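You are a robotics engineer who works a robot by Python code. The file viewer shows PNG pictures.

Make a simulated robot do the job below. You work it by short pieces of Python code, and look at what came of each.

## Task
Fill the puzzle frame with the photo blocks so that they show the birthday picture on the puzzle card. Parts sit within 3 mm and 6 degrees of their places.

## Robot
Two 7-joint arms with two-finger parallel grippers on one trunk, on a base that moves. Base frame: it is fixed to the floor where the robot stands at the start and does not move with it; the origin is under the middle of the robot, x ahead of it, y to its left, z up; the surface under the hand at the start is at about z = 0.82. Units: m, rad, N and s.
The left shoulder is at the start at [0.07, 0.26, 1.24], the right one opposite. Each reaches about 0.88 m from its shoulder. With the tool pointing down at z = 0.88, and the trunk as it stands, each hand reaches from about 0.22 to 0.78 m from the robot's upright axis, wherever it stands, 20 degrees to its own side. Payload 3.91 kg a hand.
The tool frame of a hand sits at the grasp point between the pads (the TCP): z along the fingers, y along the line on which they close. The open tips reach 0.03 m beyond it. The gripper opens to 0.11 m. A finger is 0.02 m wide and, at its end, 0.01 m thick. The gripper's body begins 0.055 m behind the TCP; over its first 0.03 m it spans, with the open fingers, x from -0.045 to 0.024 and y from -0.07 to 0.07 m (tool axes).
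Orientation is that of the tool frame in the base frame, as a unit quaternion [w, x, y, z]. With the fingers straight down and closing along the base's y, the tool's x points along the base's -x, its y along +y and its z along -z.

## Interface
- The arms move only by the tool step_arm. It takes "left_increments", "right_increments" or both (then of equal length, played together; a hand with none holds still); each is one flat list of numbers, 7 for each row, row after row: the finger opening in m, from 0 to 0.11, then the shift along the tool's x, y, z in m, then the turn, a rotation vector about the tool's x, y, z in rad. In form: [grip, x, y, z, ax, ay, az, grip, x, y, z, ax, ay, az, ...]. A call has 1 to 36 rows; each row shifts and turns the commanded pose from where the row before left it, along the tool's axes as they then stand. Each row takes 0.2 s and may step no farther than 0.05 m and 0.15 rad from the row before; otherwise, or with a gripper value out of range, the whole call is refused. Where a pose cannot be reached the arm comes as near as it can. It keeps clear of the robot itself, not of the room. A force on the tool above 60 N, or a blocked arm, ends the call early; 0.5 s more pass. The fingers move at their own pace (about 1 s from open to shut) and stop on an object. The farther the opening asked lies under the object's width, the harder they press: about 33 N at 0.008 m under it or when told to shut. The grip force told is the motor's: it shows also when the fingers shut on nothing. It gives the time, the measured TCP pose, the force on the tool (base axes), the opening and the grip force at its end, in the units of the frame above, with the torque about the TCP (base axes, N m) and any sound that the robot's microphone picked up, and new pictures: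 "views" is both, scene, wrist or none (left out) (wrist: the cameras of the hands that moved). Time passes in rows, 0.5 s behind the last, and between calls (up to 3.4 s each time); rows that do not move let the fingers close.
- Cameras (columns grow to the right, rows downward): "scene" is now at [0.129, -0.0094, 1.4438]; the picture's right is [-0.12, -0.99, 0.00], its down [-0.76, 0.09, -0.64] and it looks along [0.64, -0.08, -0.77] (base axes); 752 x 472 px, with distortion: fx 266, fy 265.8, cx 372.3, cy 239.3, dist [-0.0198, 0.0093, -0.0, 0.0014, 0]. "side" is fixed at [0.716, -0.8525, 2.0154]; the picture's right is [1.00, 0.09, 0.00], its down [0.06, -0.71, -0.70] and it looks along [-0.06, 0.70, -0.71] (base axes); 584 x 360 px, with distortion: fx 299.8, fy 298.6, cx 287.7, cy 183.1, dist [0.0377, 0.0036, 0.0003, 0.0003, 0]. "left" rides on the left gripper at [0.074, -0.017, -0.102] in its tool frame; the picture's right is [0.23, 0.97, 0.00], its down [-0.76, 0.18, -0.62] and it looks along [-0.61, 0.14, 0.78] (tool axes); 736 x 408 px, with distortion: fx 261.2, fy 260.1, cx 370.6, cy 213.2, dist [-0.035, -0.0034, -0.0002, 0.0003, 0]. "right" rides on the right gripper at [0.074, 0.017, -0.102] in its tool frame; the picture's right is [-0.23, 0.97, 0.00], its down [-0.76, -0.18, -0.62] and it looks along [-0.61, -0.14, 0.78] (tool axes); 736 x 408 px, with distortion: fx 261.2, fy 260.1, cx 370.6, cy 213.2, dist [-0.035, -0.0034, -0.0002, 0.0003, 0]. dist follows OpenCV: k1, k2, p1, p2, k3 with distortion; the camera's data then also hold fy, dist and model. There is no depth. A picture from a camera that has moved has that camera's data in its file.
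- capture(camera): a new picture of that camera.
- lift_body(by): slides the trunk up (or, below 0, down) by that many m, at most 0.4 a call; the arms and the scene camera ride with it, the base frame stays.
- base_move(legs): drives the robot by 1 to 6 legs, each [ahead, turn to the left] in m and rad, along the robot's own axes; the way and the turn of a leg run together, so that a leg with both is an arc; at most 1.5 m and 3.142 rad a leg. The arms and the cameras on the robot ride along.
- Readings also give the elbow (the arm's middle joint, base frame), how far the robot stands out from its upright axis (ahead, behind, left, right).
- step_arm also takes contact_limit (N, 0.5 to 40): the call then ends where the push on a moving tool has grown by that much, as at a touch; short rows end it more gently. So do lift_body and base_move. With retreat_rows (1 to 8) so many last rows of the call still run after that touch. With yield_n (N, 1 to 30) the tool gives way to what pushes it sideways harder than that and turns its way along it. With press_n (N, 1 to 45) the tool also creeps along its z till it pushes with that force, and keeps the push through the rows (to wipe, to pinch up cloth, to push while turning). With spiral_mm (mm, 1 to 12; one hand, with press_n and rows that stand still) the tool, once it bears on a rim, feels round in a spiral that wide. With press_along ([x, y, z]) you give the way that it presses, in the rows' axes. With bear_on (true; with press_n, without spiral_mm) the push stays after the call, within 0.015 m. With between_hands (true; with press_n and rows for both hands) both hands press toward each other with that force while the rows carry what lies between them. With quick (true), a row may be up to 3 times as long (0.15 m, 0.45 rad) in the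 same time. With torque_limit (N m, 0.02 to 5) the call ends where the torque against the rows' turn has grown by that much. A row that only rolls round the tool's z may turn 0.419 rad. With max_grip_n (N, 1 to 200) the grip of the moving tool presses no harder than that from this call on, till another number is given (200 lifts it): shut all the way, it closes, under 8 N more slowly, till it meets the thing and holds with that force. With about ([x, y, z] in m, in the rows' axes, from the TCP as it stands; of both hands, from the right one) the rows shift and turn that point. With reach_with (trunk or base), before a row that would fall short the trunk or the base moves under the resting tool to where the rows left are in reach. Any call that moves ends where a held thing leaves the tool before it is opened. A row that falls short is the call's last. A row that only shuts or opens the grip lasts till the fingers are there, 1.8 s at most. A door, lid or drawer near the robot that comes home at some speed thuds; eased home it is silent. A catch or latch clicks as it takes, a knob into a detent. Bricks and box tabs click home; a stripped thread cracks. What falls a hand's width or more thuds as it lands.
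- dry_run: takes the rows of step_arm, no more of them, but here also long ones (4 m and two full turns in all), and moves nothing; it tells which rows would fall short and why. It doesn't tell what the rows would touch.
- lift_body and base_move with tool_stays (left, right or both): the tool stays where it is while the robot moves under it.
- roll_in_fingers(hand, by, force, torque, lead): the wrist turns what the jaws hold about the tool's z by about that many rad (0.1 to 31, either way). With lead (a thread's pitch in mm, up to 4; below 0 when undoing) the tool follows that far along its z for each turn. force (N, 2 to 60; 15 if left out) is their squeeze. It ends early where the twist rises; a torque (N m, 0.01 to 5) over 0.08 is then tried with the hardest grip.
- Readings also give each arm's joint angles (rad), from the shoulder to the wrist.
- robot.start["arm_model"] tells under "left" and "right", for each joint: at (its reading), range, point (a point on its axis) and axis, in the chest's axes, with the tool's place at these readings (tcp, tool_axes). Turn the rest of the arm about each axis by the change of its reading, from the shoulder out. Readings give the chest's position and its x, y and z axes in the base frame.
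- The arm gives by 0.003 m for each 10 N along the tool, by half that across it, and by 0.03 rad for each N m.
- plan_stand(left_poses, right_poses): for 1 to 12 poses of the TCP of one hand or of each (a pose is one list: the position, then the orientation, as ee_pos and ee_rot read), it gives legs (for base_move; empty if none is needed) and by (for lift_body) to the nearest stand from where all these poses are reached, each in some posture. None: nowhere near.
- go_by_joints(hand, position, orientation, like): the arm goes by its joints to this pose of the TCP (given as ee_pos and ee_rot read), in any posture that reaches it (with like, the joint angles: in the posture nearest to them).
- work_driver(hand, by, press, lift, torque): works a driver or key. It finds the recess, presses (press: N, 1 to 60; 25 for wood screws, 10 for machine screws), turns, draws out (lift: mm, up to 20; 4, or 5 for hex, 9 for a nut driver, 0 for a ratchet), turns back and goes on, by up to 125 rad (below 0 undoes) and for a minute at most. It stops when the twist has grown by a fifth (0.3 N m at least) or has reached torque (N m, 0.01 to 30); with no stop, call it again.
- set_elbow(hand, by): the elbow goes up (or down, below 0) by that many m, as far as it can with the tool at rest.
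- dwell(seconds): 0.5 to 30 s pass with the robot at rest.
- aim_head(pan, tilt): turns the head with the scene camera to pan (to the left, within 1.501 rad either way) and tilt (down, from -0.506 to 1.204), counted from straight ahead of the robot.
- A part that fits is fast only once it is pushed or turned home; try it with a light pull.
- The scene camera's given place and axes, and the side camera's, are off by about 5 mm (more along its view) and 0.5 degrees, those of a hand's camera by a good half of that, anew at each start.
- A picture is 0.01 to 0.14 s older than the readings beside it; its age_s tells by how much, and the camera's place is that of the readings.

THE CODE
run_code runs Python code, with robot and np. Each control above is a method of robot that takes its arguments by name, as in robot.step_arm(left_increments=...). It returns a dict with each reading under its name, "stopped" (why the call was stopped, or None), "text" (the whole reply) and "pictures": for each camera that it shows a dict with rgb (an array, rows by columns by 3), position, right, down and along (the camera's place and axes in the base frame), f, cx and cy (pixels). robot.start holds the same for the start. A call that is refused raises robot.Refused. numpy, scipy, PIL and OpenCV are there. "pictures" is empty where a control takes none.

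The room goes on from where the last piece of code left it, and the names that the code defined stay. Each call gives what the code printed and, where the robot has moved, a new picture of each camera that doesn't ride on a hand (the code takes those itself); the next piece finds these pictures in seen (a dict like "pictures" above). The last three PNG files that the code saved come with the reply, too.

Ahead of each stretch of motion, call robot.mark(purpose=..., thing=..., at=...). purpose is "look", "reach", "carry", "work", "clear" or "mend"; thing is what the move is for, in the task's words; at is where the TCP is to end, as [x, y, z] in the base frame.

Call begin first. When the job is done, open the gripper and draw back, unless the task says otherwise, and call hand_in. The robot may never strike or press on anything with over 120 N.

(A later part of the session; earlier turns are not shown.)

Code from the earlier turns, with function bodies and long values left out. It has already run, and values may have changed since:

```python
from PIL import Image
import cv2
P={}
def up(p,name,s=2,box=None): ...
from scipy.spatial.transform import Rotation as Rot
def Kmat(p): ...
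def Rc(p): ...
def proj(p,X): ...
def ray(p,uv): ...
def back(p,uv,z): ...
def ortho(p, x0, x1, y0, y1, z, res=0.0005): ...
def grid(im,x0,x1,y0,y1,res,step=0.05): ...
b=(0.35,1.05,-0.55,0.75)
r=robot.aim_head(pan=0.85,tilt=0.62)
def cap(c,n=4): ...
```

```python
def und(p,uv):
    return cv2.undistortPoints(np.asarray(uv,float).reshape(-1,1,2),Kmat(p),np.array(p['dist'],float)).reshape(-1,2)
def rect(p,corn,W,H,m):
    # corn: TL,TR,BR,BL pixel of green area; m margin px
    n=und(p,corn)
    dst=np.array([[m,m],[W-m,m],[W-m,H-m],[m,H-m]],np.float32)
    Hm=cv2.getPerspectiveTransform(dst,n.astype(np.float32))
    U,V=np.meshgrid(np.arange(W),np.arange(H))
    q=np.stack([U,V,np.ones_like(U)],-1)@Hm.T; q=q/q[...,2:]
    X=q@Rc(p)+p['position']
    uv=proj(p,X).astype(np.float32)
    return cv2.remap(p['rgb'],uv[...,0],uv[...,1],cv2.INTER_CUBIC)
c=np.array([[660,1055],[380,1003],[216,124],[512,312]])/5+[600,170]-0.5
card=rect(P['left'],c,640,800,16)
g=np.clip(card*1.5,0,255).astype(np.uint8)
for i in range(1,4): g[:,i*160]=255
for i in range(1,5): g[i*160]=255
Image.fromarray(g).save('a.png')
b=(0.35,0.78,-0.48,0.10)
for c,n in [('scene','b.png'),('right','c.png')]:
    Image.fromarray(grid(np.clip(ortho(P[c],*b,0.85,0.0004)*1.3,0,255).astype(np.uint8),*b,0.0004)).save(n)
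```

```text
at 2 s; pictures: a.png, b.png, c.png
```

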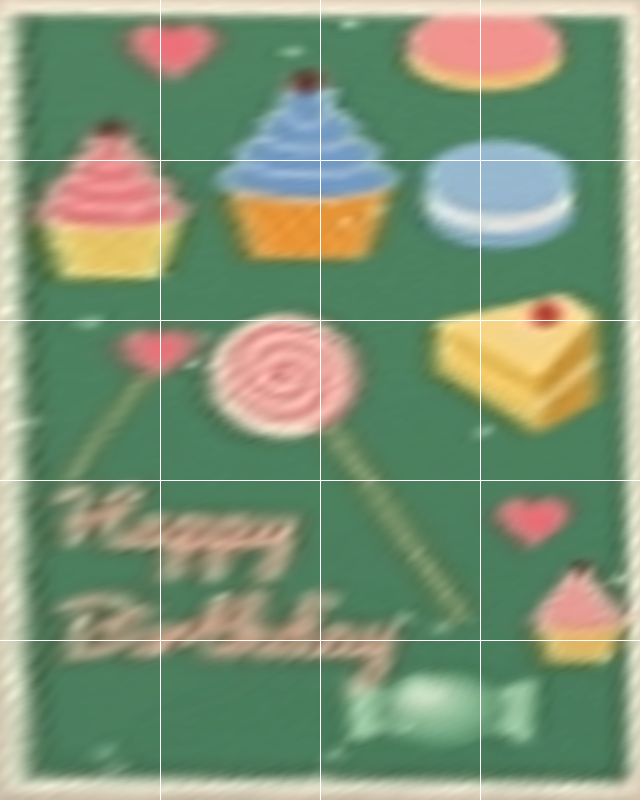

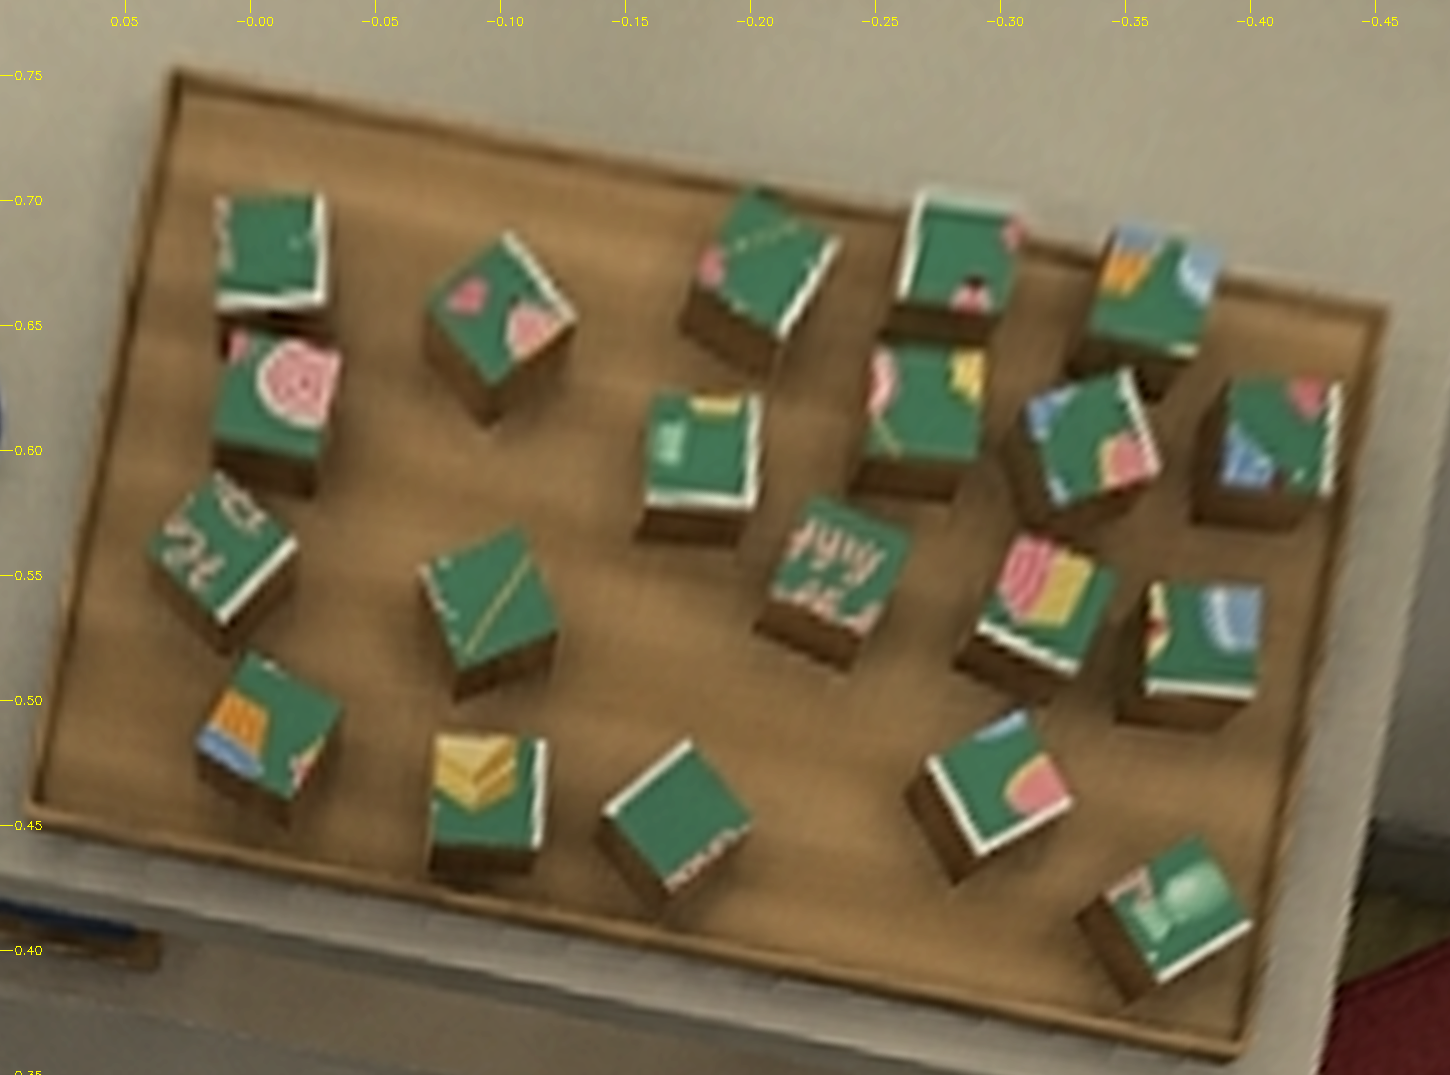

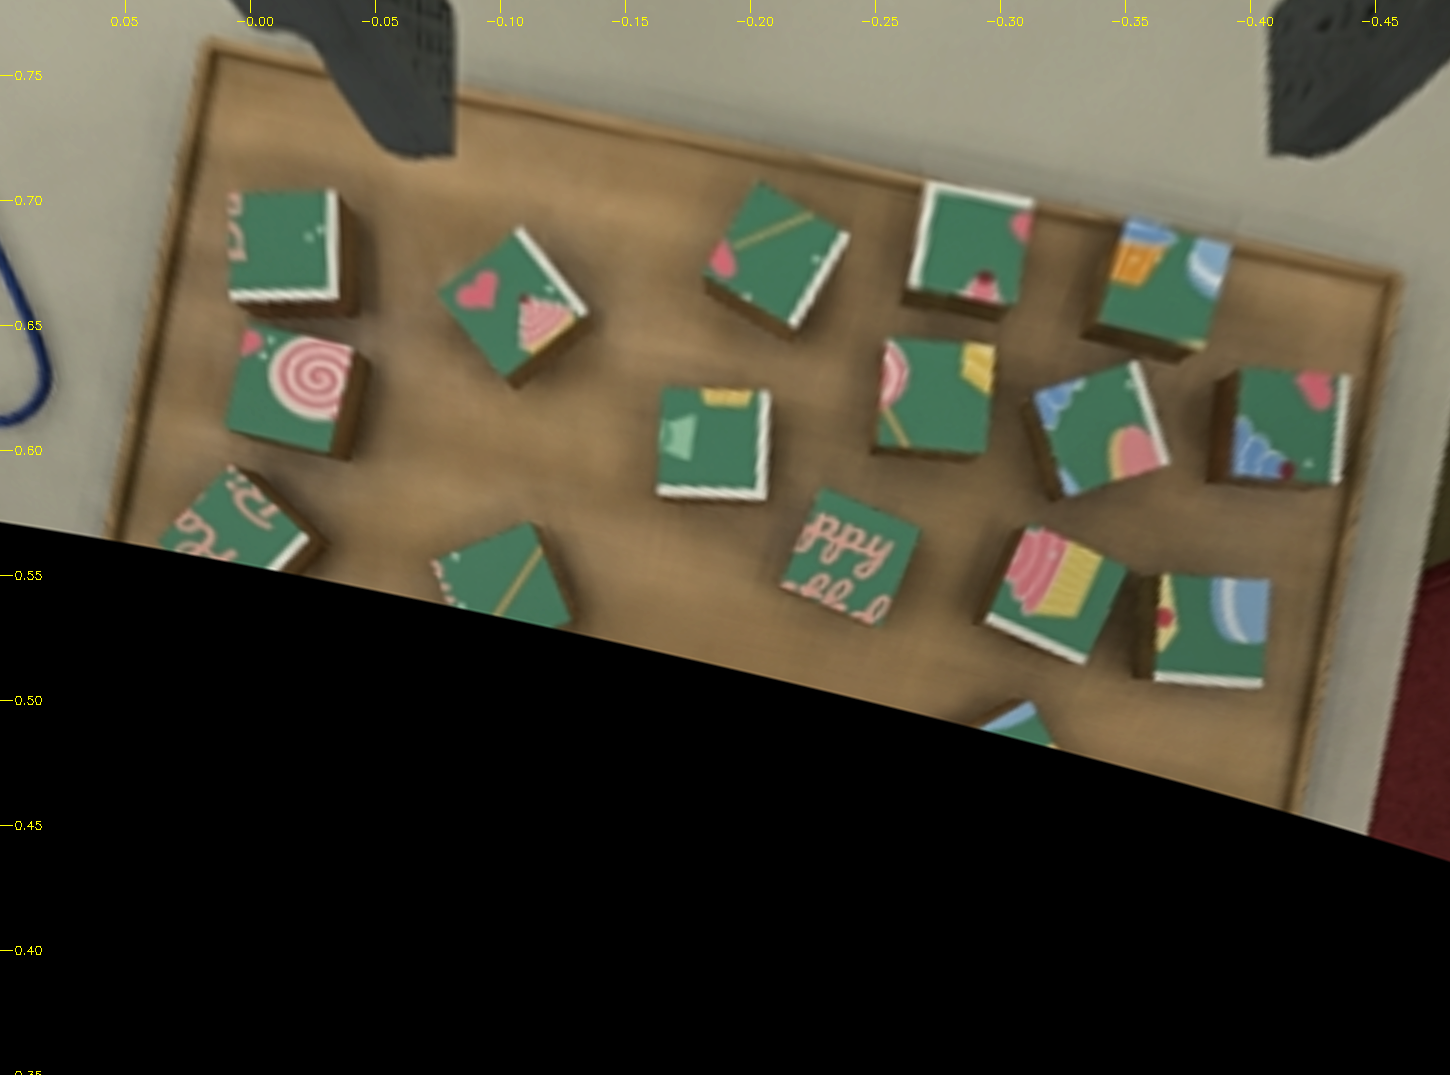

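```python
def br(a,g=1.6): return np.clip((a['rgb'] if isinstance(a,dict) else a).astype(np.float32)*g,0,255).astype(np.uint8)
up(br(P['right'],2),'a.png',10,(636,125,736,260))
up(br(P['side'],1.8),'b.png',14,(315,135,395,195))
up(br(P['side'],1.8),'c.png',6,(110,180,330,360))
```

```text
at 2 s; pictures: a.png, b.png, c.png
```

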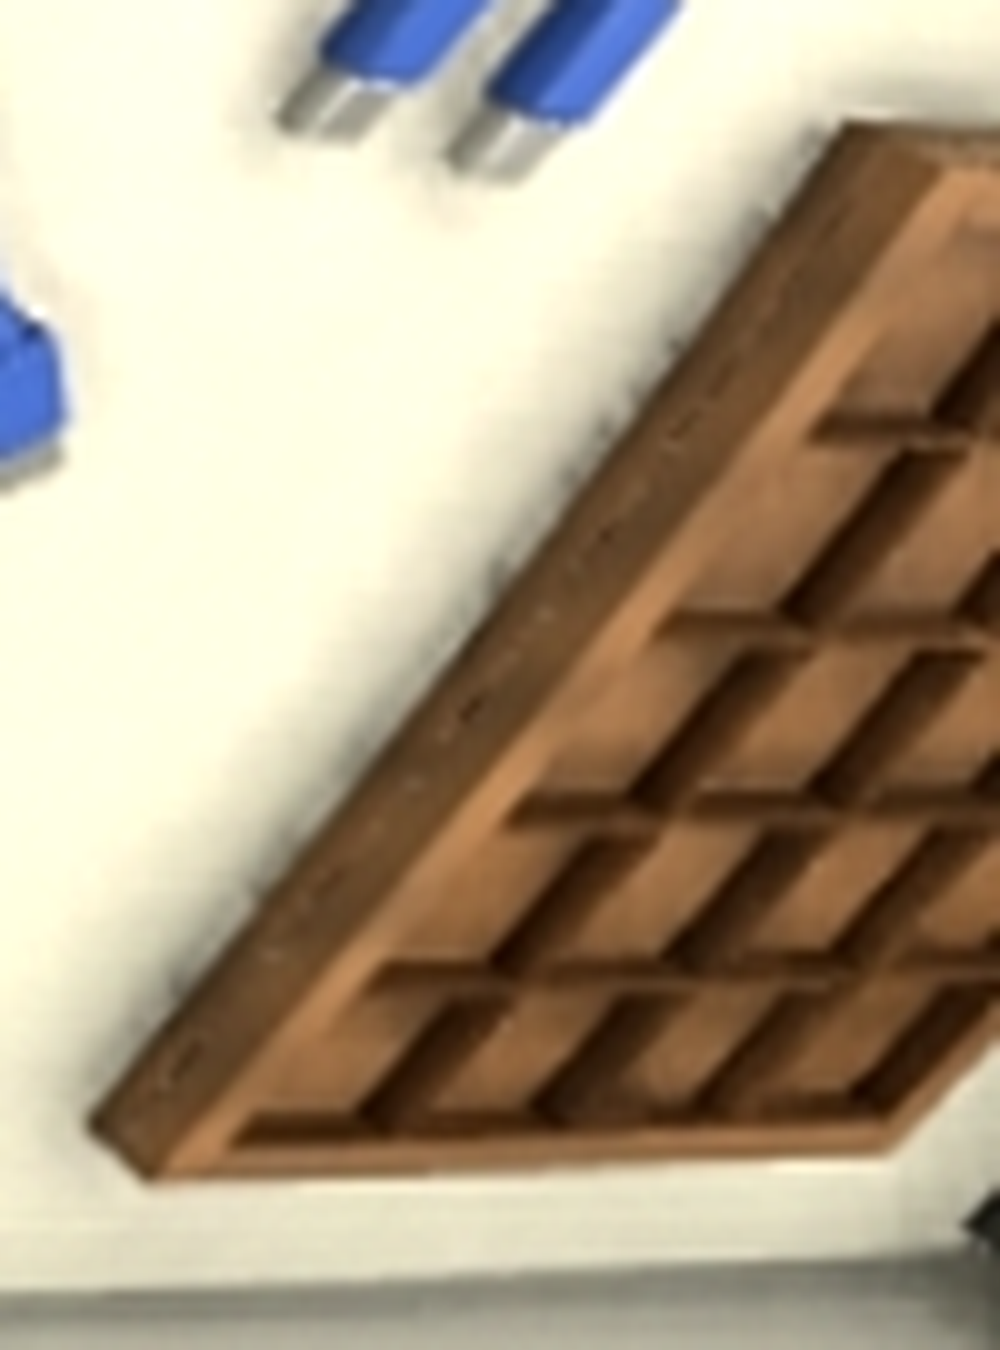

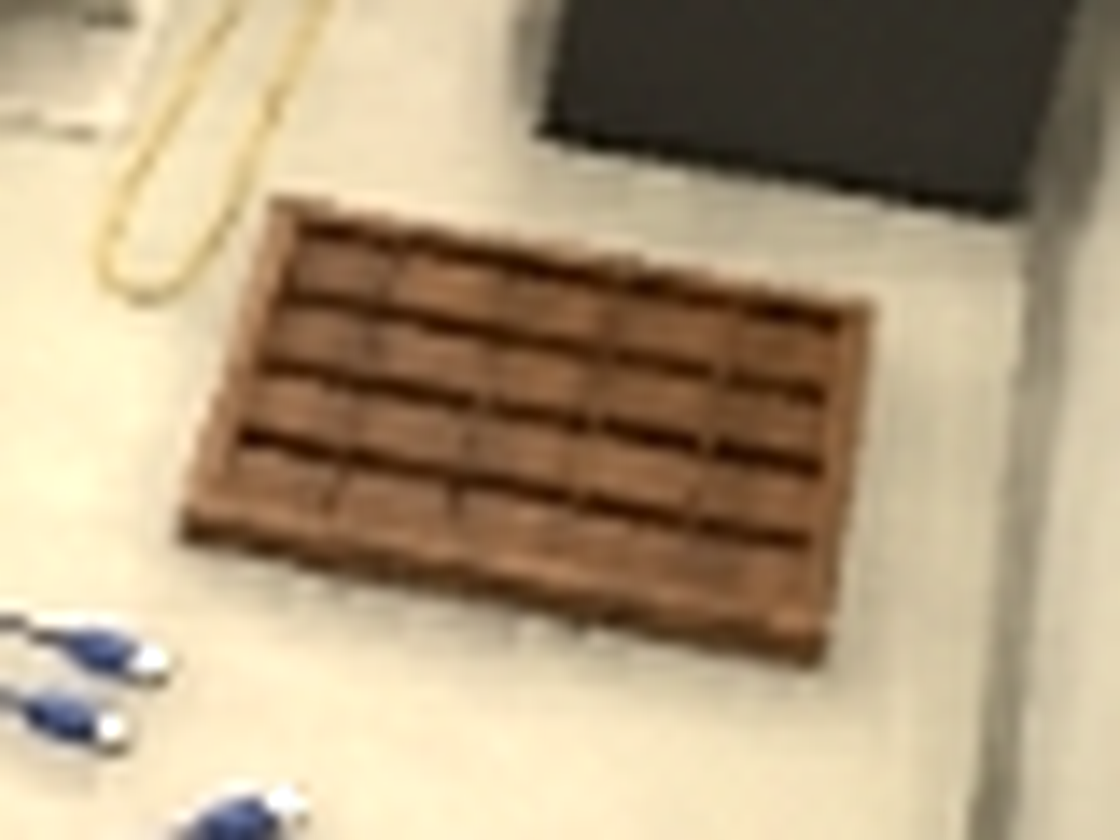

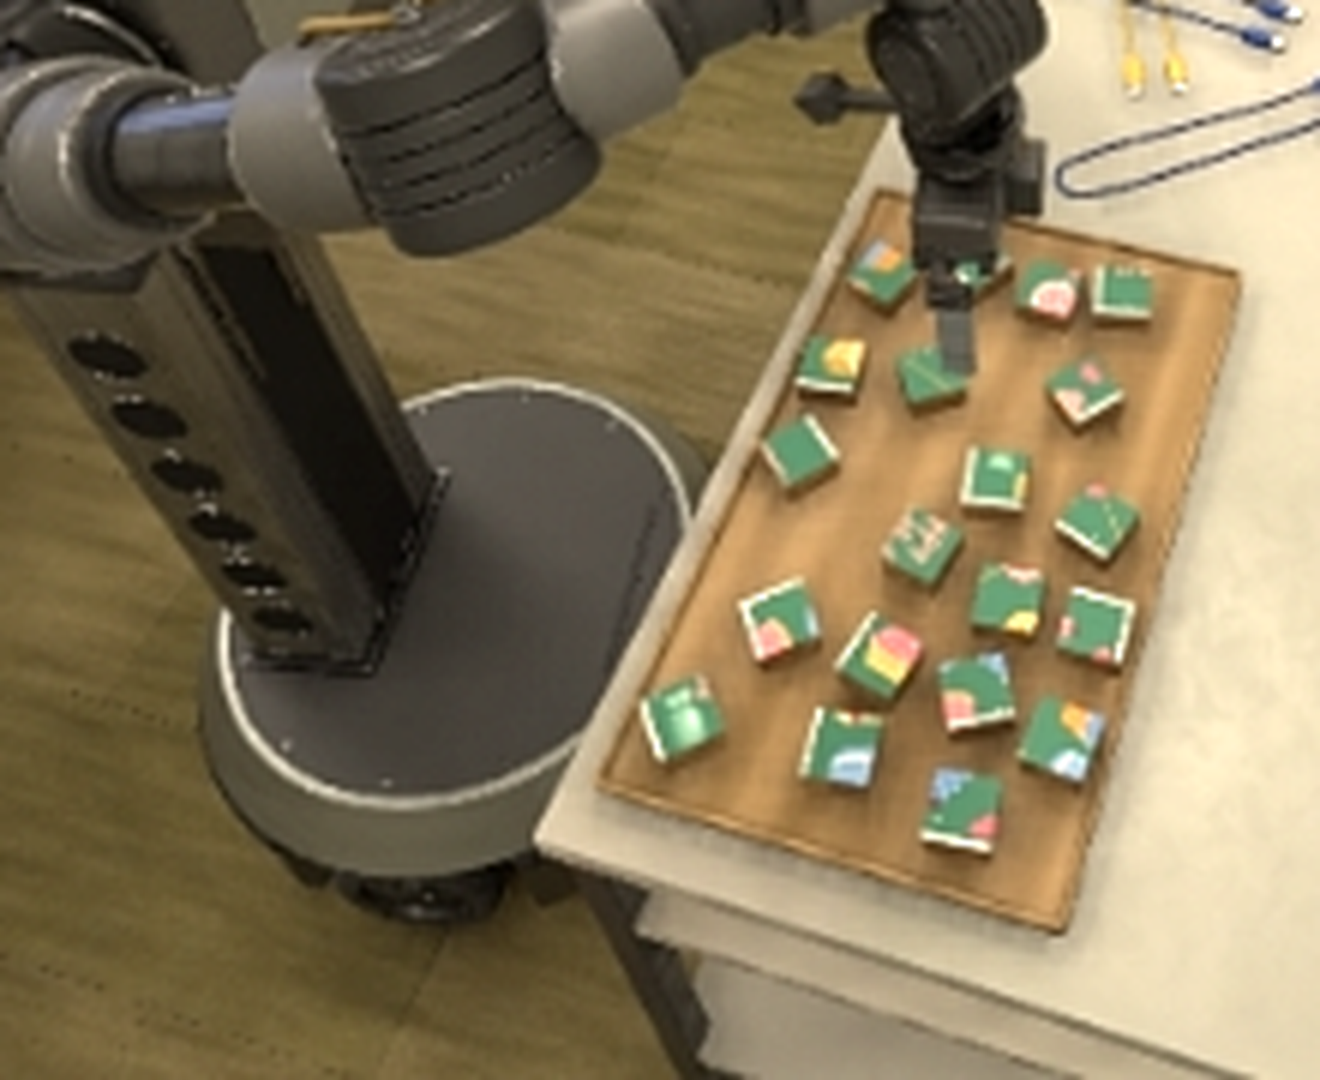

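```python
np.set_printoptions(precision=4,suppress=True,linewidth=150)
def tri(obs):
    A=np.zeros((3,3));b=np.zeros(3)
    for p,uv in obs:
        d=ray(p,uv)[0]; M=np.eye(3)-np.outer(d,d); A+=M; b+=M@p['position']
    X=np.linalg.solve(A,b)
    return X,[float(np.round(np.linalg.norm(proj(p,X)-uv),1)) for p,uv in obs]
R=lambda u,v:(P['right'],np.array([u/10+636-.5,v/10+125-.5]))
S=lambda u,v:(P['side'],np.array([u/14+315-.5,v/14+135-.5]))
C=lambda u,v:(P['scene'],np.array([u/2.3-.5,v/2.3-.5]))
print('near right top',tri([R(945,170),S(185,512),C(517,478)]))
print('near right bot',tri([R(840,122),S(180,542),C(516,487)]))
print('far right top',tri([R(155,1185),S(828,632),C(578,376)]))
print('far right bot',tri([R(88,1128),S(822,666),C(579,388)]))
print('far left top',tri([R(888,1155),S(874,300)]))
print('near left top',tri([S(275,198),C(375,467)]))
S2=lambda u,v:(P['side'],np.array([u/6+110-.5,v/6+180-.5]))
print('table corner',tri([S2(535,838),C(1240,742)]))
print('table edge',back(P['scene'],np.array([[1240,742],[700,706],[400,684],[20,650]])/2.3-.5,0.82))
print('table back',back(P['scene'],np.array([[1123,392],[600,368]])/2.3-.5,0.82))
print('cabinet',back(P['side'],[S(535,135)[1],S(1022,218)[1]],0.82), back(P['scene'],[C(358,433)[1]],0.82))
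print('leg foot', back(P['scene'],np.array([[612,855],[1040,895],[203,812]])/2.3-.5,0.0))
for z in (0.25,0.3,0.35):
    print(z,'base ring',back(P['side'],[S2(*q)[1] for q in [(220,640),(400,805),(520,380),(690,520)]],z))
    print(back(P['scene'],np.array([[860,950],[860,978]])/2.3-.5,z))
up(br(P['scene'],2),'a.png',4,(60,280,560,460))
```

```text
near right top (array([0.8297, 0.4066, 0.8424]), [1.6, 1.3, 1.8])
near right bot (array([0.832 , 0.4143, 0.8194]), [3.6, 1.1, 0.5])
far right top (array([1.0836, 0.3627, 0.8393]), [2.0, 1.3, 1.0])
far right bot (array([1.088 , 0.3693, 0.8138]), [2.5, 1.3, 1.0])
far left top (array([1.1292, 0.5759, 0.8369]), [3.2, 1.0])
near left top (array([0.8707, 0.6131, 0.8488]), [0.5, 1.0])
table corner (array([ 0.3372, -0.4415,  0.8219]), [0.1, 0.2])
table edge [[ 0.3382 -0.4426  0.82  ]
 [ 0.4486  0.1268  0.82  ]
 [ 0.5153  0.4683  0.82  ]
 [ 0.6159  0.9291  0.82  ]]
table back [[ 0.9481 -0.5652  0.82  ]
 [ 1.1301  0.3352  0.82  ]]
cabinet [[0.9943 0.7104 0.82  ]
 [1.2063 0.6683 0.82  ]] [[0.9923 0.6983 0.82  ]]
leg foot [[ 0.5348  0.483   0.    ]
 [ 0.3493 -0.4217  0.    ]
 [ 0.7368  1.4298  0.    ]]
0.25 base ring [[-0.222  -0.0796  0.25  ]
 [ 0.0181 -0.2253  0.25  ]
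 [-0.0151  0.2489  0.25  ]
 [ 0.221   0.0913  0.25  ]]
[[ 0.268  -0.0299  0.25  ]
 [ 0.2298 -0.0251  0.25  ]]
0.3 base ring [[-0.1955 -0.1015  0.3   ]
 [ 0.0378 -0.2431  0.3   ]
 [ 0.0056  0.2177  0.3   ]
 [ 0.235   0.0646  0.3   ]]
[[ 0.2621 -0.029   0.3   ]
 [ 0.2256 -0.0244  0.3   ]]
0.35 base ring [[-0.1689 -0.1234  0.35  ]
 [ 0.0576 -0.2608  0.35  ]
 [ 0.0263  0.1865  0.35  ]
 [ 0.249   0.0378  0.35  ]]
[[ 0.2563 -0.0282  0.35  ]
 [ 0.2213 -0.0238  0.35  ]]
at 2 s; pictures: a.png
```

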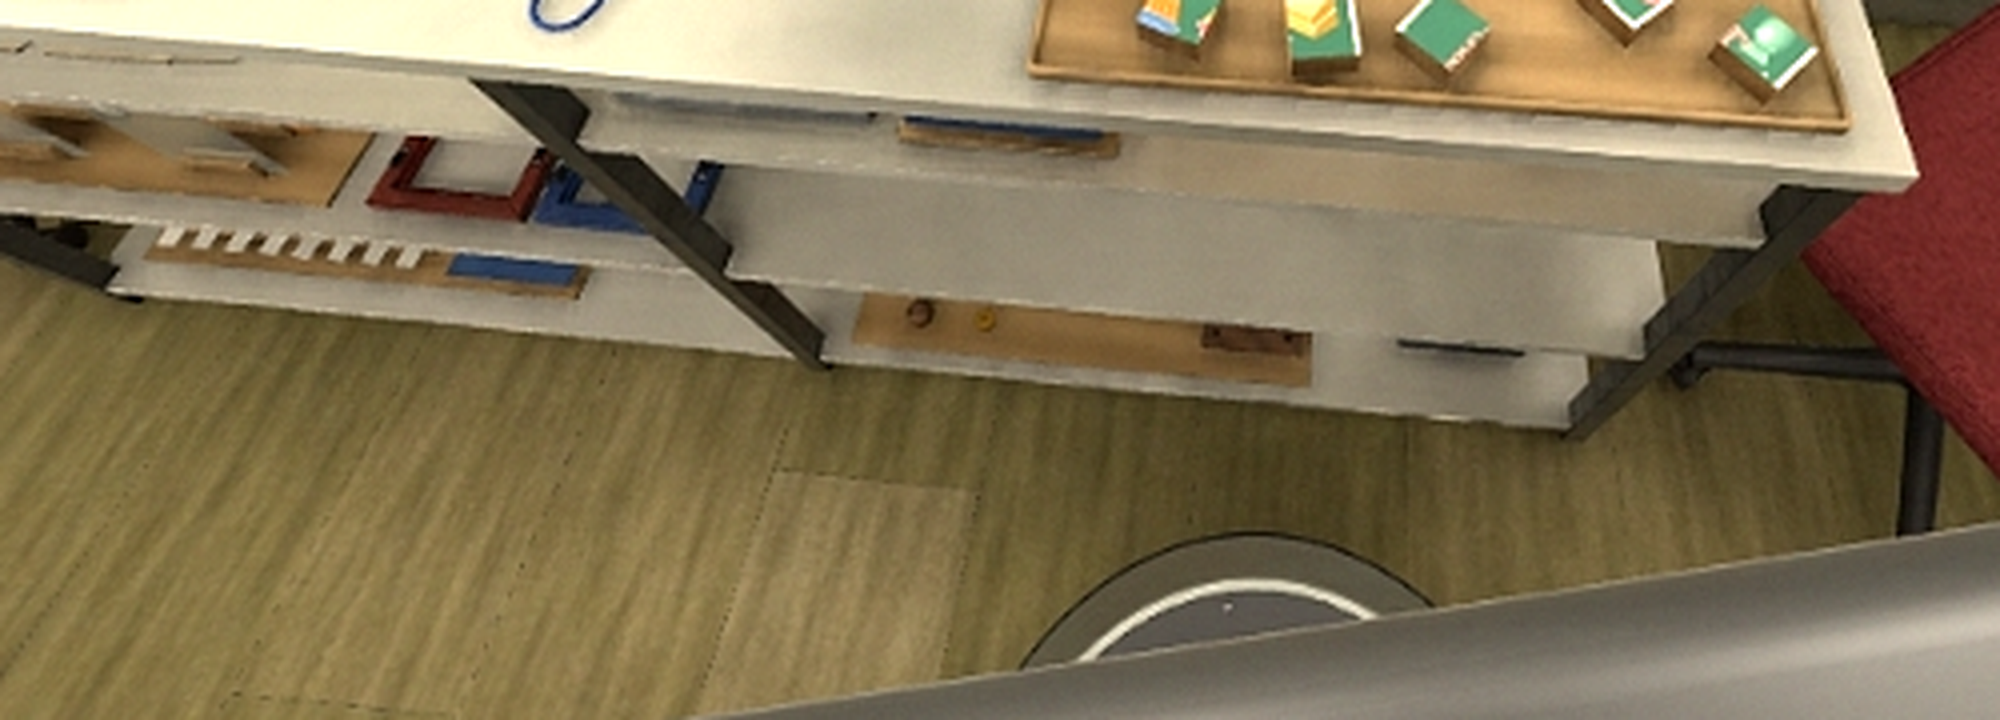

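```python
from scipy.optimize import least_squares
AM=robot.start['arm_model']
def fk(q,hand='left',pts=False):
    m=AM[hand]; Rm=np.eye(3); tm=np.zeros(3); out=[]
    for i in range(7):
        a=np.array(m['axis'][i]); a=a/np.linalg.norm(a); p=np.array(m['point'][i])
        out.append(Rm@p+tm)
        Ri=Rot.from_rotvec(a*(q[i]-m['at'][i])).as_matrix()
        tm=tm+Rm@(p-Ri@p); Rm=Rm@Ri
    pos=Rm@np.array(m['tcp'])+tm; Rt=Rm@np.array(m['tool_axes']).T
    return (pos,Rt,np.array(out)) if pts else (pos,Rt)
def Rdown(yaw):
    # yaw=0: as at start (tool x = -X, camera looks to +X)
    return Rot.from_euler('z',yaw).as_matrix()@np.diag([-1.,1,-1])
def ik(pos,Rt,q0,hand='left',w=0.003):
    lo,hi=np.array(AM[hand]['range']).T
    def f(q):
        p,Rr=fk(q,hand); return np.r_[p-pos,0.2*Rot.from_matrix(Rr@Rt.T).as_rotvec(),w*(q-q0)]
    s=least_squares(f,np.clip(q0,lo+0.011,hi-0.011),bounds=(lo+0.01,hi-0.01))
    return s.x,np.linalg.norm(s.fun[:6])
q0=np.array(AM['left']['at'])
print(fk(np.zeros(7),pts=True))
sh=np.array([0.0697,0.2601])
for dz in (0,0.05,-0.05,-0.1):
  print('trunk',dz)
  q=q0.copy()
  for az in (-20,0,30,60,90,110,130,150):
    line=[]
    q,_=ik(np.r_[sh+0.55*np.array([np.cos(np.radians(az)),np.sin(np.radians(az))]),0.86-1.24-dz],Rdown(np.radians(az)),q)
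    qq=q.copy(); best=0
    for d in np.arange(0.56,0.66,0.01):
        qq,e=ik(np.r_[sh+d*np.array([np.cos(np.radians(az)),np.sin(np.radians(az))]),0.86-1.24-dz],Rdown(np.radians(az)),qq,w=0.0005)
        if e<0.001: best=d
        else: break
    print(az,round(best,2),q)
```

```text
(array([ 0.0696,  0.2602, -0.8778]), array([[-1.    ,  0.0001,  0.0001],
       [ 0.0001,  1.    ,  0.0001],
       [-0.0001,  0.0001, -1.    ]]), array([[ 0.0697,  0.1877,  0.0001],
       [ 0.0697,  0.2601,  0.0001],
       [ 0.0696,  0.2601, -0.1134],
       [ 0.1007,  0.2601, -0.3783],
       [ 0.0697,  0.2601, -0.6103],
       [ 0.0696,  0.2601, -0.6878],
       [ 0.0696,  0.2602, -0.7428]]))
trunk 0
-20 0.63 [ 1.5479  0.0243 -2.0319  1.1441 -1.1367  0.1643  2.3832]
0 0.63 [ 1.5562  0.3693 -2.0496  1.15   -1.1184  0.1788  2.3959]
30 0.63 [ 1.5672  0.8882 -2.0791  1.1577 -1.0958  0.1956  2.4119]
60 0.64 [ 1.5772  1.4104 -2.0958  1.1599 -1.0893  0.2003  2.4165]
90 0.64 [ 1.5354  1.929  -2.0835  1.1676 -1.0658  0.2167  2.433 ]
110 0.62 [ 1.5322  2.2723 -2.1173  1.1762 -1.0393  0.2343  2.4516]
130 0.62 [ 1.4168  2.5556 -2.3343  1.2447 -0.779   0.3678  2.6313]
150 0 [ 1.8185  2.5556 -2.3201  0.0449 -1.4561  0.5846  1.7514]
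trunk 0.05
-20 0.61 [ 1.4592 -0.0126 -2.0879  1.0359 -1.0652  0.1547  2.3398]
0 0.62 [ 1.4665  0.3285 -2.0872  1.0454 -1.0387  0.1768  2.3621]
30 0.62 [ 1.4537  0.8402 -2.0887  1.0619 -0.9943  0.2099  2.3994]
60 0.64 [ 1.3885  1.3423 -2.0992  1.0912 -0.9077  0.2658  2.4703]
90 0.6 [ 1.4772  1.8206 -2.3774  1.1414 -0.7272  0.3536  2.6122]
110 0.6 [ 1.5067  2.1573 -2.4558  1.1507 -0.6862  0.3694  2.6435]
130 0.61 [ 1.5135  2.4951 -2.5102  1.1585 -0.6499  0.3821  2.671 ]
150 0 [ 1.9226  2.5556 -2.4481  0.0449 -1.3206  0.62    1.855 ]
trunk -0.05
-20 0.64 [ 1.6343  0.0495 -1.985   1.2202 -1.2027  0.1979  2.416 ]
0 0.64 [ 1.6438  0.3962 -2.0191  1.2222 -1.1952  0.2038  2.4203]
30 0.64 [ 1.6783  0.9186 -2.0715  1.2207 -1.1995  0.2006  2.4177]
60 0.64 [ 1.7502  1.4561 -2.0666  1.1919 -1.2819  0.1349  2.3683]
90 0.65 [ 1.6095  1.9892 -1.8451  1.168  -1.3444  0.0783  2.3315]
110 0.64 [ 1.5841  2.337  -1.8332  1.1724 -1.3336  0.0885  2.3378]
130 0.64 [ 1.2401  2.5556 -2.3257  1.3461 -0.6817  0.4527  2.734 ]
150 0 [ 1.7511  2.5456 -2.5556  0.0616 -1.4561  0.8958  1.7775]
trunk -0.1
-20 0.64 [ 1.72    0.0651 -1.9454  1.2676 -1.2641  0.2496  2.4348]
0 0.64 [ 1.7305  0.4106 -1.9948  1.2656 -1.269   0.2463  2.432 ]
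30 0.64 [ 1.7873  0.9322 -2.068   1.2544 -1.3025  0.2213  2.4143]
60 0.63 [ 1.9885  1.4722 -2.1254  1.1978 -1.4561  0.0877  2.3374]
90 0.65 [ 1.4759  2.0061 -1.6233  1.198  -1.4561  0.0876  2.3374]
110 0.65 [ 1.5116  2.3541 -1.6708  1.1989 -1.4536  0.0903  2.3387]
130 0.65 [ 1.0641  2.5556 -2.3292  1.4187 -0.5568  0.5474  2.8298]
150 0 [ 1.568   2.5556 -2.5556  0.2858 -1.4561  0.9726  1.8877]
at 2 s; pictures: none, as the robot has not moved
```

```python
import time,datetime
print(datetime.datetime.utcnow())
def q2R(q): return Rot.from_quat([q[1],q[2],q[3],q[0]]).as_matrix()
def R2q(Rm):
    x,y,z,w=Rot.from_matrix(Rm).as_quat(); return [w,x,y,z]
ST={}
def upd(r):
    ST.update({k:v for k,v in r.items() if k not in('pictures',)}); return r
upd(robot.capture(camera='left'))
def cur(): return np.array(ST['left_ee_pos'],float),q2R(ST['left_ee_rot'])
def yawof(Rm): return np.arctan2(-Rm[1,0],-Rm[0,0])
def rows_from(poses,grips,start=None):
    p,Rm=start if start is not None else cur(); out=[]
    for (pp,RR),g in zip(poses,grips):
        out+=[float(g)]+[float(v) for v in Rm.T@(pp-p)]+[float(v) for v in Rot.from_matrix(Rm.T@RR).as_rotvec()]
        p,Rm=pp,RR
    return out
def dry(wps):
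    # wps: list of (x,y,z,yaw_deg)
    poses=[(np.array(w[:3],float),Rdown(np.radians(w[3]))) for w in wps]
    r=robot.dry_run(left_increments=rows_from(poses,[0.06]*len(poses)))
    return r['text']
for t0 in (0.0,0.12,0.25):
    a=t0+0.15
    print(t0,dry([(0.5,0.5,1.05,45),(a,0.607,1.0,94),(a,0.607,0.87,94)]))
    q=q0.copy()
    for s in np.linspace(0,1,12):
        q,e=ik(np.array([0.58,0.254,1.08-1.24])*(1-s)+s*np.array([a,0.607,0.87-1.24]),Rdown(np.radians(94*s)),q)
    print(q,e)
print(dry([(0.5,0.5,1.05,45),(0.25,0.65,1.0,70),(-0.05,0.847,0.9,90),(-0.05,0.847,0.86,90)]))
print(dry([(0.5,0.5,1.05,45),(0.25,0.65,1.0,70),(-0.24,0.655,0.9,0),(-0.24,0.655,0.86,0)]))
```

```text
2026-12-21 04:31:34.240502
Traceback (most recent call last):
  File "code9", line 26, in <module>
    print(t0,dry([(0.5,0.5,1.05,45),(a,0.607,1.0,94),(a,0.607,0.87,94)]))
             ~~~^^^^^^^^^^^^^^^^^^^^^^^^^^^^^^^^^^^^^^^^^^^^^^^^^^^^^^^^
  File "code9", line 22, in dry
    r=robot.dry_run(left_increments=rows_from(poses,[0.06]*len(poses)))
                                    ~~~~~~~~~^^^^^^^^^^^^^^^^^^^^^^^^^
  File "code9", line 14, in rows_from
    p,Rm=start if start is not None else cur(); out=[]
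                                         ~~~^^
  File "code9", line 11, in cur
    def cur(): return np.array(ST['left_ee_pos'],float),q2R(ST['left_ee_rot'])
                               ~~^^^^^^^^^^^^^^^
KeyError: 'left_ee_pos'
at 2 s; pictures: none, as the robot has not moved
```

```python
print(ST)
upd(robot.start)
for t0 in (0.0,0.12,0.25):
    a=t0+0.15
    print(t0,dry([(0.5,0.5,1.05,45),(a,0.607,1.0,94),(a,0.607,0.87,94)]))
    q=q0.copy()
    for s in np.linspace(0,1,12):
        q,e=ik(np.array([0.58,0.254,1.08-1.24])*(1-s)+s*np.array([a,0.607,0.87-1.24]),Rdown(np.radians(94*s)),q)
    print(q,e)
print(dry([(0.5,0.5,1.05,45),(0.25,0.65,1.0,70),(-0.05,0.847,0.9,90),(-0.05,0.847,0.86,90)]))
print(dry([(0.5,0.5,1.05,45),(0.25,0.65,1.0,70),(-0.24,0.655,0.9,0),(-0.24,0.655,0.86,0)]))
```

```text
{'stopped': None, 'text': 'taken', 'taken': ''}
0.0 left hand would fall short: row 2, 3 (row 2: joint 5, 7 at its end (1 is at the shoulder); short by 0.323 m and 0.75 rad; another posture of the arm reaches the last pose; with reach_with the robot looks for a place from which the rows are in reach)
[ 1.9826  2.1745 -2.0812  1.9863 -1.4561 -0.2274  2.992 ] 0.02384229268696546
0.12 left hand would fall short: row 2, 3 (row 2: joint 5, 7 at its end (1 is at the shoulder); short by 0.222 m and 0.733 rad; another posture of the arm reaches the last pose; with reach_with the robot looks for a place from which the rows are in reach)
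[-0.711   1.2122  0.6632  1.7349 -1.4561 -0.1824  2.992 ] 0.04318493931025888
0.25 left hand would fall short: row 2, 3 (row 2: joint 5, 7 at its end (1 is at the shoulder); short by 0.123 m and 0.698 rad; another posture of the arm reaches the last pose; with reach_with the robot looks for a place from which the rows are in reach)
[ 0.6509  1.2705 -0.6985  1.2994 -1.4561 -0.1229  2.992 ] 0.04006925958587292
left hand would fall short: row 2, 3, 4 (row 2: joint 3, 5, 7 at its end (1 is at the shoulder); short by 0.158 m and 0.227 rad; another posture of the arm reaches the last pose; with reach_with the robot looks for a place from which the rows are in reach)
left hand would fall short: row 2, 3, 4 (row 2: joint 3, 5, 7 at its end (1 is at the shoulder); short by 0.158 m and 0.227 rad; another posture of the arm reaches the last pose; with reach_with the robot looks for a place from which the rows are in reach)
at 2 s; pictures: scene, side
```

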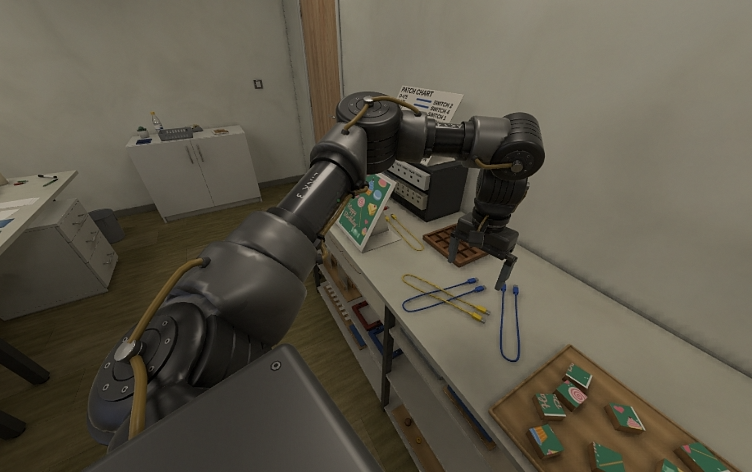

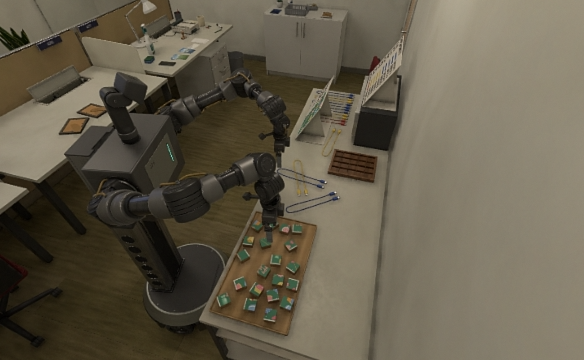

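```python
def pol(r,az,z,yaw): return (sh[0]+r*np.cos(np.radians(az)),sh[1]+r*np.sin(np.radians(az)),z,yaw)
def arc(r,az1,z,rel,n=8):
    return [pol(0.51+(r-0.51)*min(1,2*s),az1*s,1.083+(z-1.083)*min(1,2*s),az1*s+rel*s) for s in np.linspace(0,1,n+1)[1:]]
for r_,az,rel in [(0.58,90,0),(0.6,90,0),(0.62,90,0),(0.58,120,-30),(0.58,130,-40),(0.5,125,-35),(0.5,125,-125),(0.58,60,25),(0.58,45,35),(0.6,40,45),(0.58,35,-290),(0.45,60,0),(0.4,90,-90),(0.4,60,-90)]:
    w=arc(r_,az,0.93,rel); w.append(pol(r_,az,0.86,az+rel))
    print(r_,az,rel,dry(w)[:200])
```

```text
0.58 90 0 every row is in reach
0.6 90 0 every row is in reach
0.62 90 0 every row is in reach
0.58 120 -30 every row is in reach
0.58 130 -40 every row is in reach
0.5 125 -35 every row is in reach
0.5 125 -125 every row is in reach
0.58 60 25 every row is in reach
0.58 45 35 every row is in reach
0.6 40 45 every row is in reach
0.58 35 -290 every row is in reach
0.45 60 0 every row is in reach
0.4 90 -90 every row is in reach
0.4 60 -90 every row is in reach
at 2 s; pictures: scene, side
```

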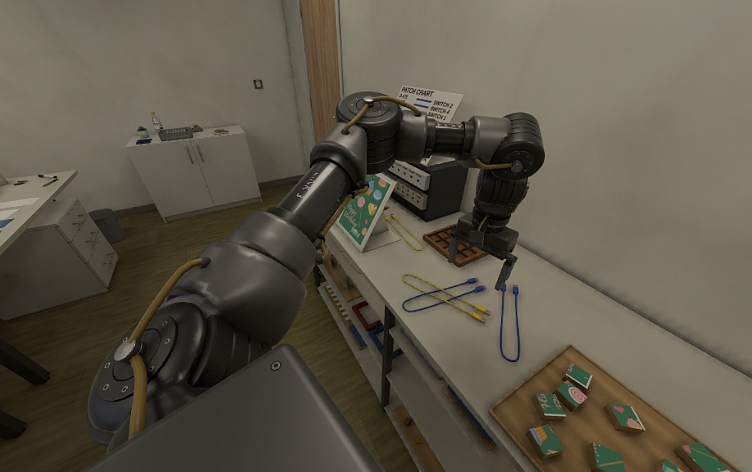

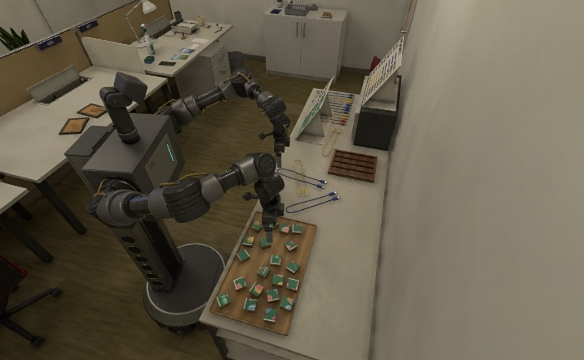

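```python
TH=np.radians(-11.0); NV=np.array([np.cos(TH),np.sin(TH)]); TV=np.array([-np.sin(TH),np.cos(TH)])
def nt(X): X=np.asarray(X); return np.stack([X[...,:2]@NV,X[...,:2]@TV],-1)
def xy(n,t): return n*NV+t*TV
Cc=lambda u,v:(P['scene'],np.array([u/8-.5,v/8+150-.5])); Ll=lambda u,v:(P['left'],np.array([u/5+600-.5,v/5+170-.5]))
cBR=tri([Cc(762,990),Ll(160,62)]); cTR=tri([Cc(440,92),Ll(335,1065)]); cBL=tri([Cc(85,900),Ll(512,312)])
print(cBR,cTR,cBL,nt(cBR[0]),nt(cTR[0]),nt(cBL[0]))
pL=P['left']; Rt0=q2R(robot.start['left_ee_rot']); p0=np.array(robot.start['left_ee_pos'])
HE_t=Rt0.T@(pL['position']-p0); HE_R=Rc(pL)@Rt0   # rows: cam axes in tool frame
print(HE_t,HE_R)
def simcam(pos,Rt):
    p=dict(pL); p['position']=pos+Rt@HE_t; M=HE_R@Rt.T; p['right'],p['down'],p['along']=M; return p
tv=np.r_[TV,0]
txt=np.array([cBR[0]+0.22*tv,cTR[0]+0.22*tv,cBR[0]+0.45*tv,cTR[0]+0.45*tv])
for pos,yaw in [((0.58,0.254,1.083),0),((0.59,0.30,1.08),12),((0.59,0.32,1.08),20),((0.6,0.35,1.08),28),((0.56,0.35,1.08),20)]:
    print(pos,yaw,proj(simcam(np.array(pos),Rdown(np.radians(yaw))),txt).round().tolist())
print(dry([pol(0.54,8,1.04,22),pol(0.57,15,0.98,49),pol(0.57,15,0.86,49)]))
up(br(P['side'],1.5),'a.png',12,(290,65,345,150))
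```

```text
(array([0.6234, 0.7234, 0.8144]), [0.5, 0.8]) (array([0.7694, 0.686 , 1.0807]), [0.6, 1.2]) (array([0.6752, 0.9517, 0.8345]), [0.1, 0.1]) [0.4739 0.8291] [0.6244 0.8203] [0.4812 1.063 ]
[ 0.0739 -0.0177 -0.102 ] [[ 0.2273  0.9738 -0.0006]
 [-0.7616  0.1774 -0.6233]
 [-0.6069  0.1421  0.782 ]]
(0.58, 0.254, 1.083) 0 [[694.0, 221.0], [728.0, 389.0], [738.0, 251.0], [-10000.0, -10000.0]]
(0.59, 0.3, 1.08) 12 [[622.0, 257.0], [634.0, 418.0], [656.0, 292.0], [670.0, 428.0]]
(0.59, 0.32, 1.08) 20 [[578.0, 276.0], [575.0, 430.0], [606.0, 311.0], [608.0, 442.0]]
(0.6, 0.35, 1.08) 28 [[540.0, 285.0], [523.0, 435.0], [562.0, 323.0], [552.0, 450.0]]
(0.56, 0.35, 1.08) 20 [[559.0, 278.0], [551.0, 432.0], [590.0, 314.0], [589.0, 444.0]]
every row is in reach
at 2 s; pictures: scene, side, a.png
```

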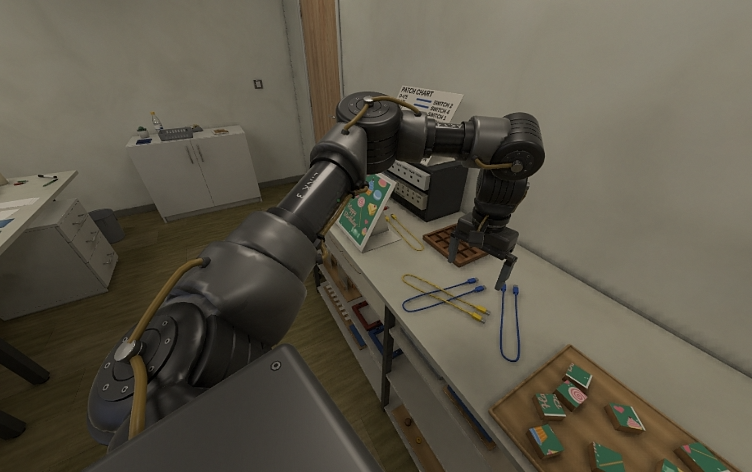

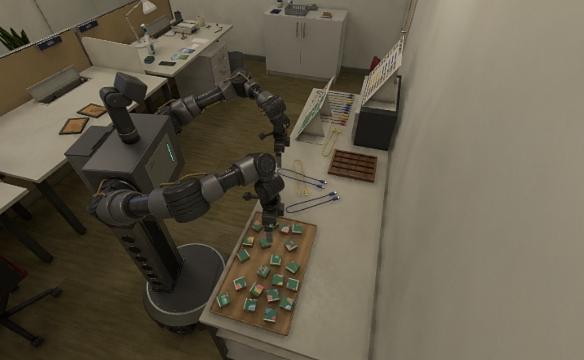

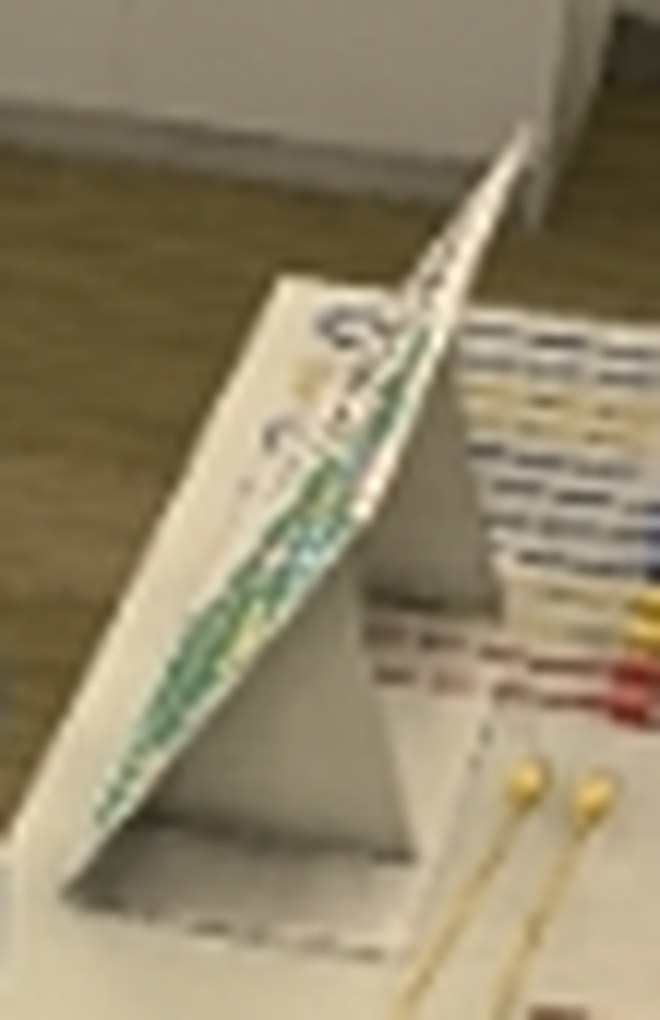

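```python
def dense(wps,blend):
    # polyline in (x,y,z,yaw) with corners rounded
    W=[np.array(w,float) for w in wps]; out=[W[0]]
    L=lambda a,b:max(np.linalg.norm((a-b)[:3]),abs((a-b)[3])*0.3,1e-9)
    for i in range(1,len(W)-1):
        bl=blend[i-1] if hasattr(blend,'__len__') else blend
        a=W[i]+(W[i-1]-W[i])*min(0.5 if i>1 else 0.8,bl/L(W[i],W[i-1])); c=W[i]+(W[i+1]-W[i])*min(0.5 if i<len(W)-2 else 0.8,bl/L(W[i],W[i+1]))
        for s in np.linspace(0,1,15): out.append((1-s)**2*a+2*s*(1-s)*W[i]+s*s*c)
    out.append(W[-1]); return np.array(out)
def timed(D,vmax=0.046,wmax=0.14,ein=2,eout=3):
    d=np.diff(D,axis=0); c=np.maximum(np.linalg.norm(d[:,:3],axis=1)/vmax,np.abs(d[:,3])/wmax)+1e-9
    S=np.r_[0,np.cumsum(c)]; tot=S[-1]; N=1
    while True:
        k=np.arange(N); v=np.minimum(1,np.minimum((k+1)/(ein+1),(N-k)/(eout+1)))
        if v.sum()>=tot: break
        N+=1
    s=np.cumsum(v)/v.sum()*tot
    return np.stack([np.interp(s,S,D[:,j]) for j in range(4)],1)
YAW=[0.0]   # unwrapped yaw of the left tool, base frame
def cur4():
    p,Rm=cur(); y=yawof(Rm); y=YAW[0]+(y-YAW[0]+np.pi)%(2*np.pi)-np.pi; return np.r_[p,y]
LOG=[]
def brief():
    p,Rm=cur(); c=cur4()
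    tilt=np.degrees(np.arccos(min(1,-Rm[2,2])))
    print('t=%.1f'%ST['time'],'pos',p,'yaw %.2f tilt %.2f'%(np.degrees(c[3]),tilt),'F',ST['left_contact_force'],'grip',ST['left_grip_width'],ST['left_grip_force'],'q',ST['left_joint angles'],'elb',ST['left_elbow'],'base',ST['robot x, y, heading'],'chz',ST['chest position'][2],'stopped:',ST['stopped'])
def mkrows(Q,grip):
    g=np.full(len(Q),grip) if np.isscalar(grip) else np.asarray(grip)
    return rows_from([(q[:3],Rdown(q[3])) for q in Q],g)
def run(Q,grip,check=True,**kw):
    rows=mkrows(Q,grip); n=len(Q)
    if check and n<=36:
        t=robot.dry_run(left_increments=rows)['text']
        if 'every row is in reach' not in t: raise RuntimeError(t)
    assert n<=36,n
    r=upd(robot.step_arm(left_increments=rows,**kw)); LOG.append(r['text'])
    if r['stopped'] is None: YAW[0]=Q[-1][3]
    else:
        y=yawof(cur()[1]); i=np.argmin(np.linalg.norm(Q[:,:3]-cur()[0],axis=1)); YAW[0]=Q[i][3]
    extra=[l for l in r['text'].split('\n') if not any(l.startswith(k) for k in('time','left_','right_','trunk travel','robot x','stands out','chest','head pan'))]
    if extra: print('   >>',extra)
    brief(); return r
def go(wps,grip,blend=0.05,vmax=0.046,ein=2,eout=3,**kw):
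    Q=timed(dense([cur4()]+list(wps),blend),vmax=vmax,ein=ein,eout=eout)
    return run(Q,grip,**kw)
VIEWS=[]
def look(name,n=3):
    p=cap('left',n); p['tcp']=cur()[0]; p['Rt']=cur()[1]; p['name']=name; p['grip']=ST['left_grip_width']; VIEWS.append(p); return p
P['left']['tcp']=p0; P['left']['Rt']=Rt0; P['left']['name']='start'; P['left']['grip']=0.11; VIEWS.append(P['left'])
robot.mark(purpose='look',thing='puzzle card',at=[0.585,0.285,1.065])
go([(0.585,0.285,1.065,np.radians(9))],0.06)
v=look('card',5)
up(br(v,1.4),'a.png',2)
im=Image.fromarray(br(v,1.5)).crop((570,190,736,408)).rotate(180); im.resize((166*10,218*5),Image.LANCZOS).save('b.png')
```

```text
>> ["left joints allow a turn about the tool's z of: [5.76, -0.349]"]
t=2.8 pos [0.584  0.2845 1.0644] yaw 9.06 tilt 0.26 F [-0.2, -0.1, -0.3] grip 0.0593 0.0 q [1.991, 0.51, -2.063, 1.499, -1.321, 0.387, 2.676] elb [0.3905, 0.4199, 1.3675] base [0.0023, -0.0008, 0.001] chz 1.2401 stopped: None
at 3 s; pictures: scene, side, a.png, b.png
```

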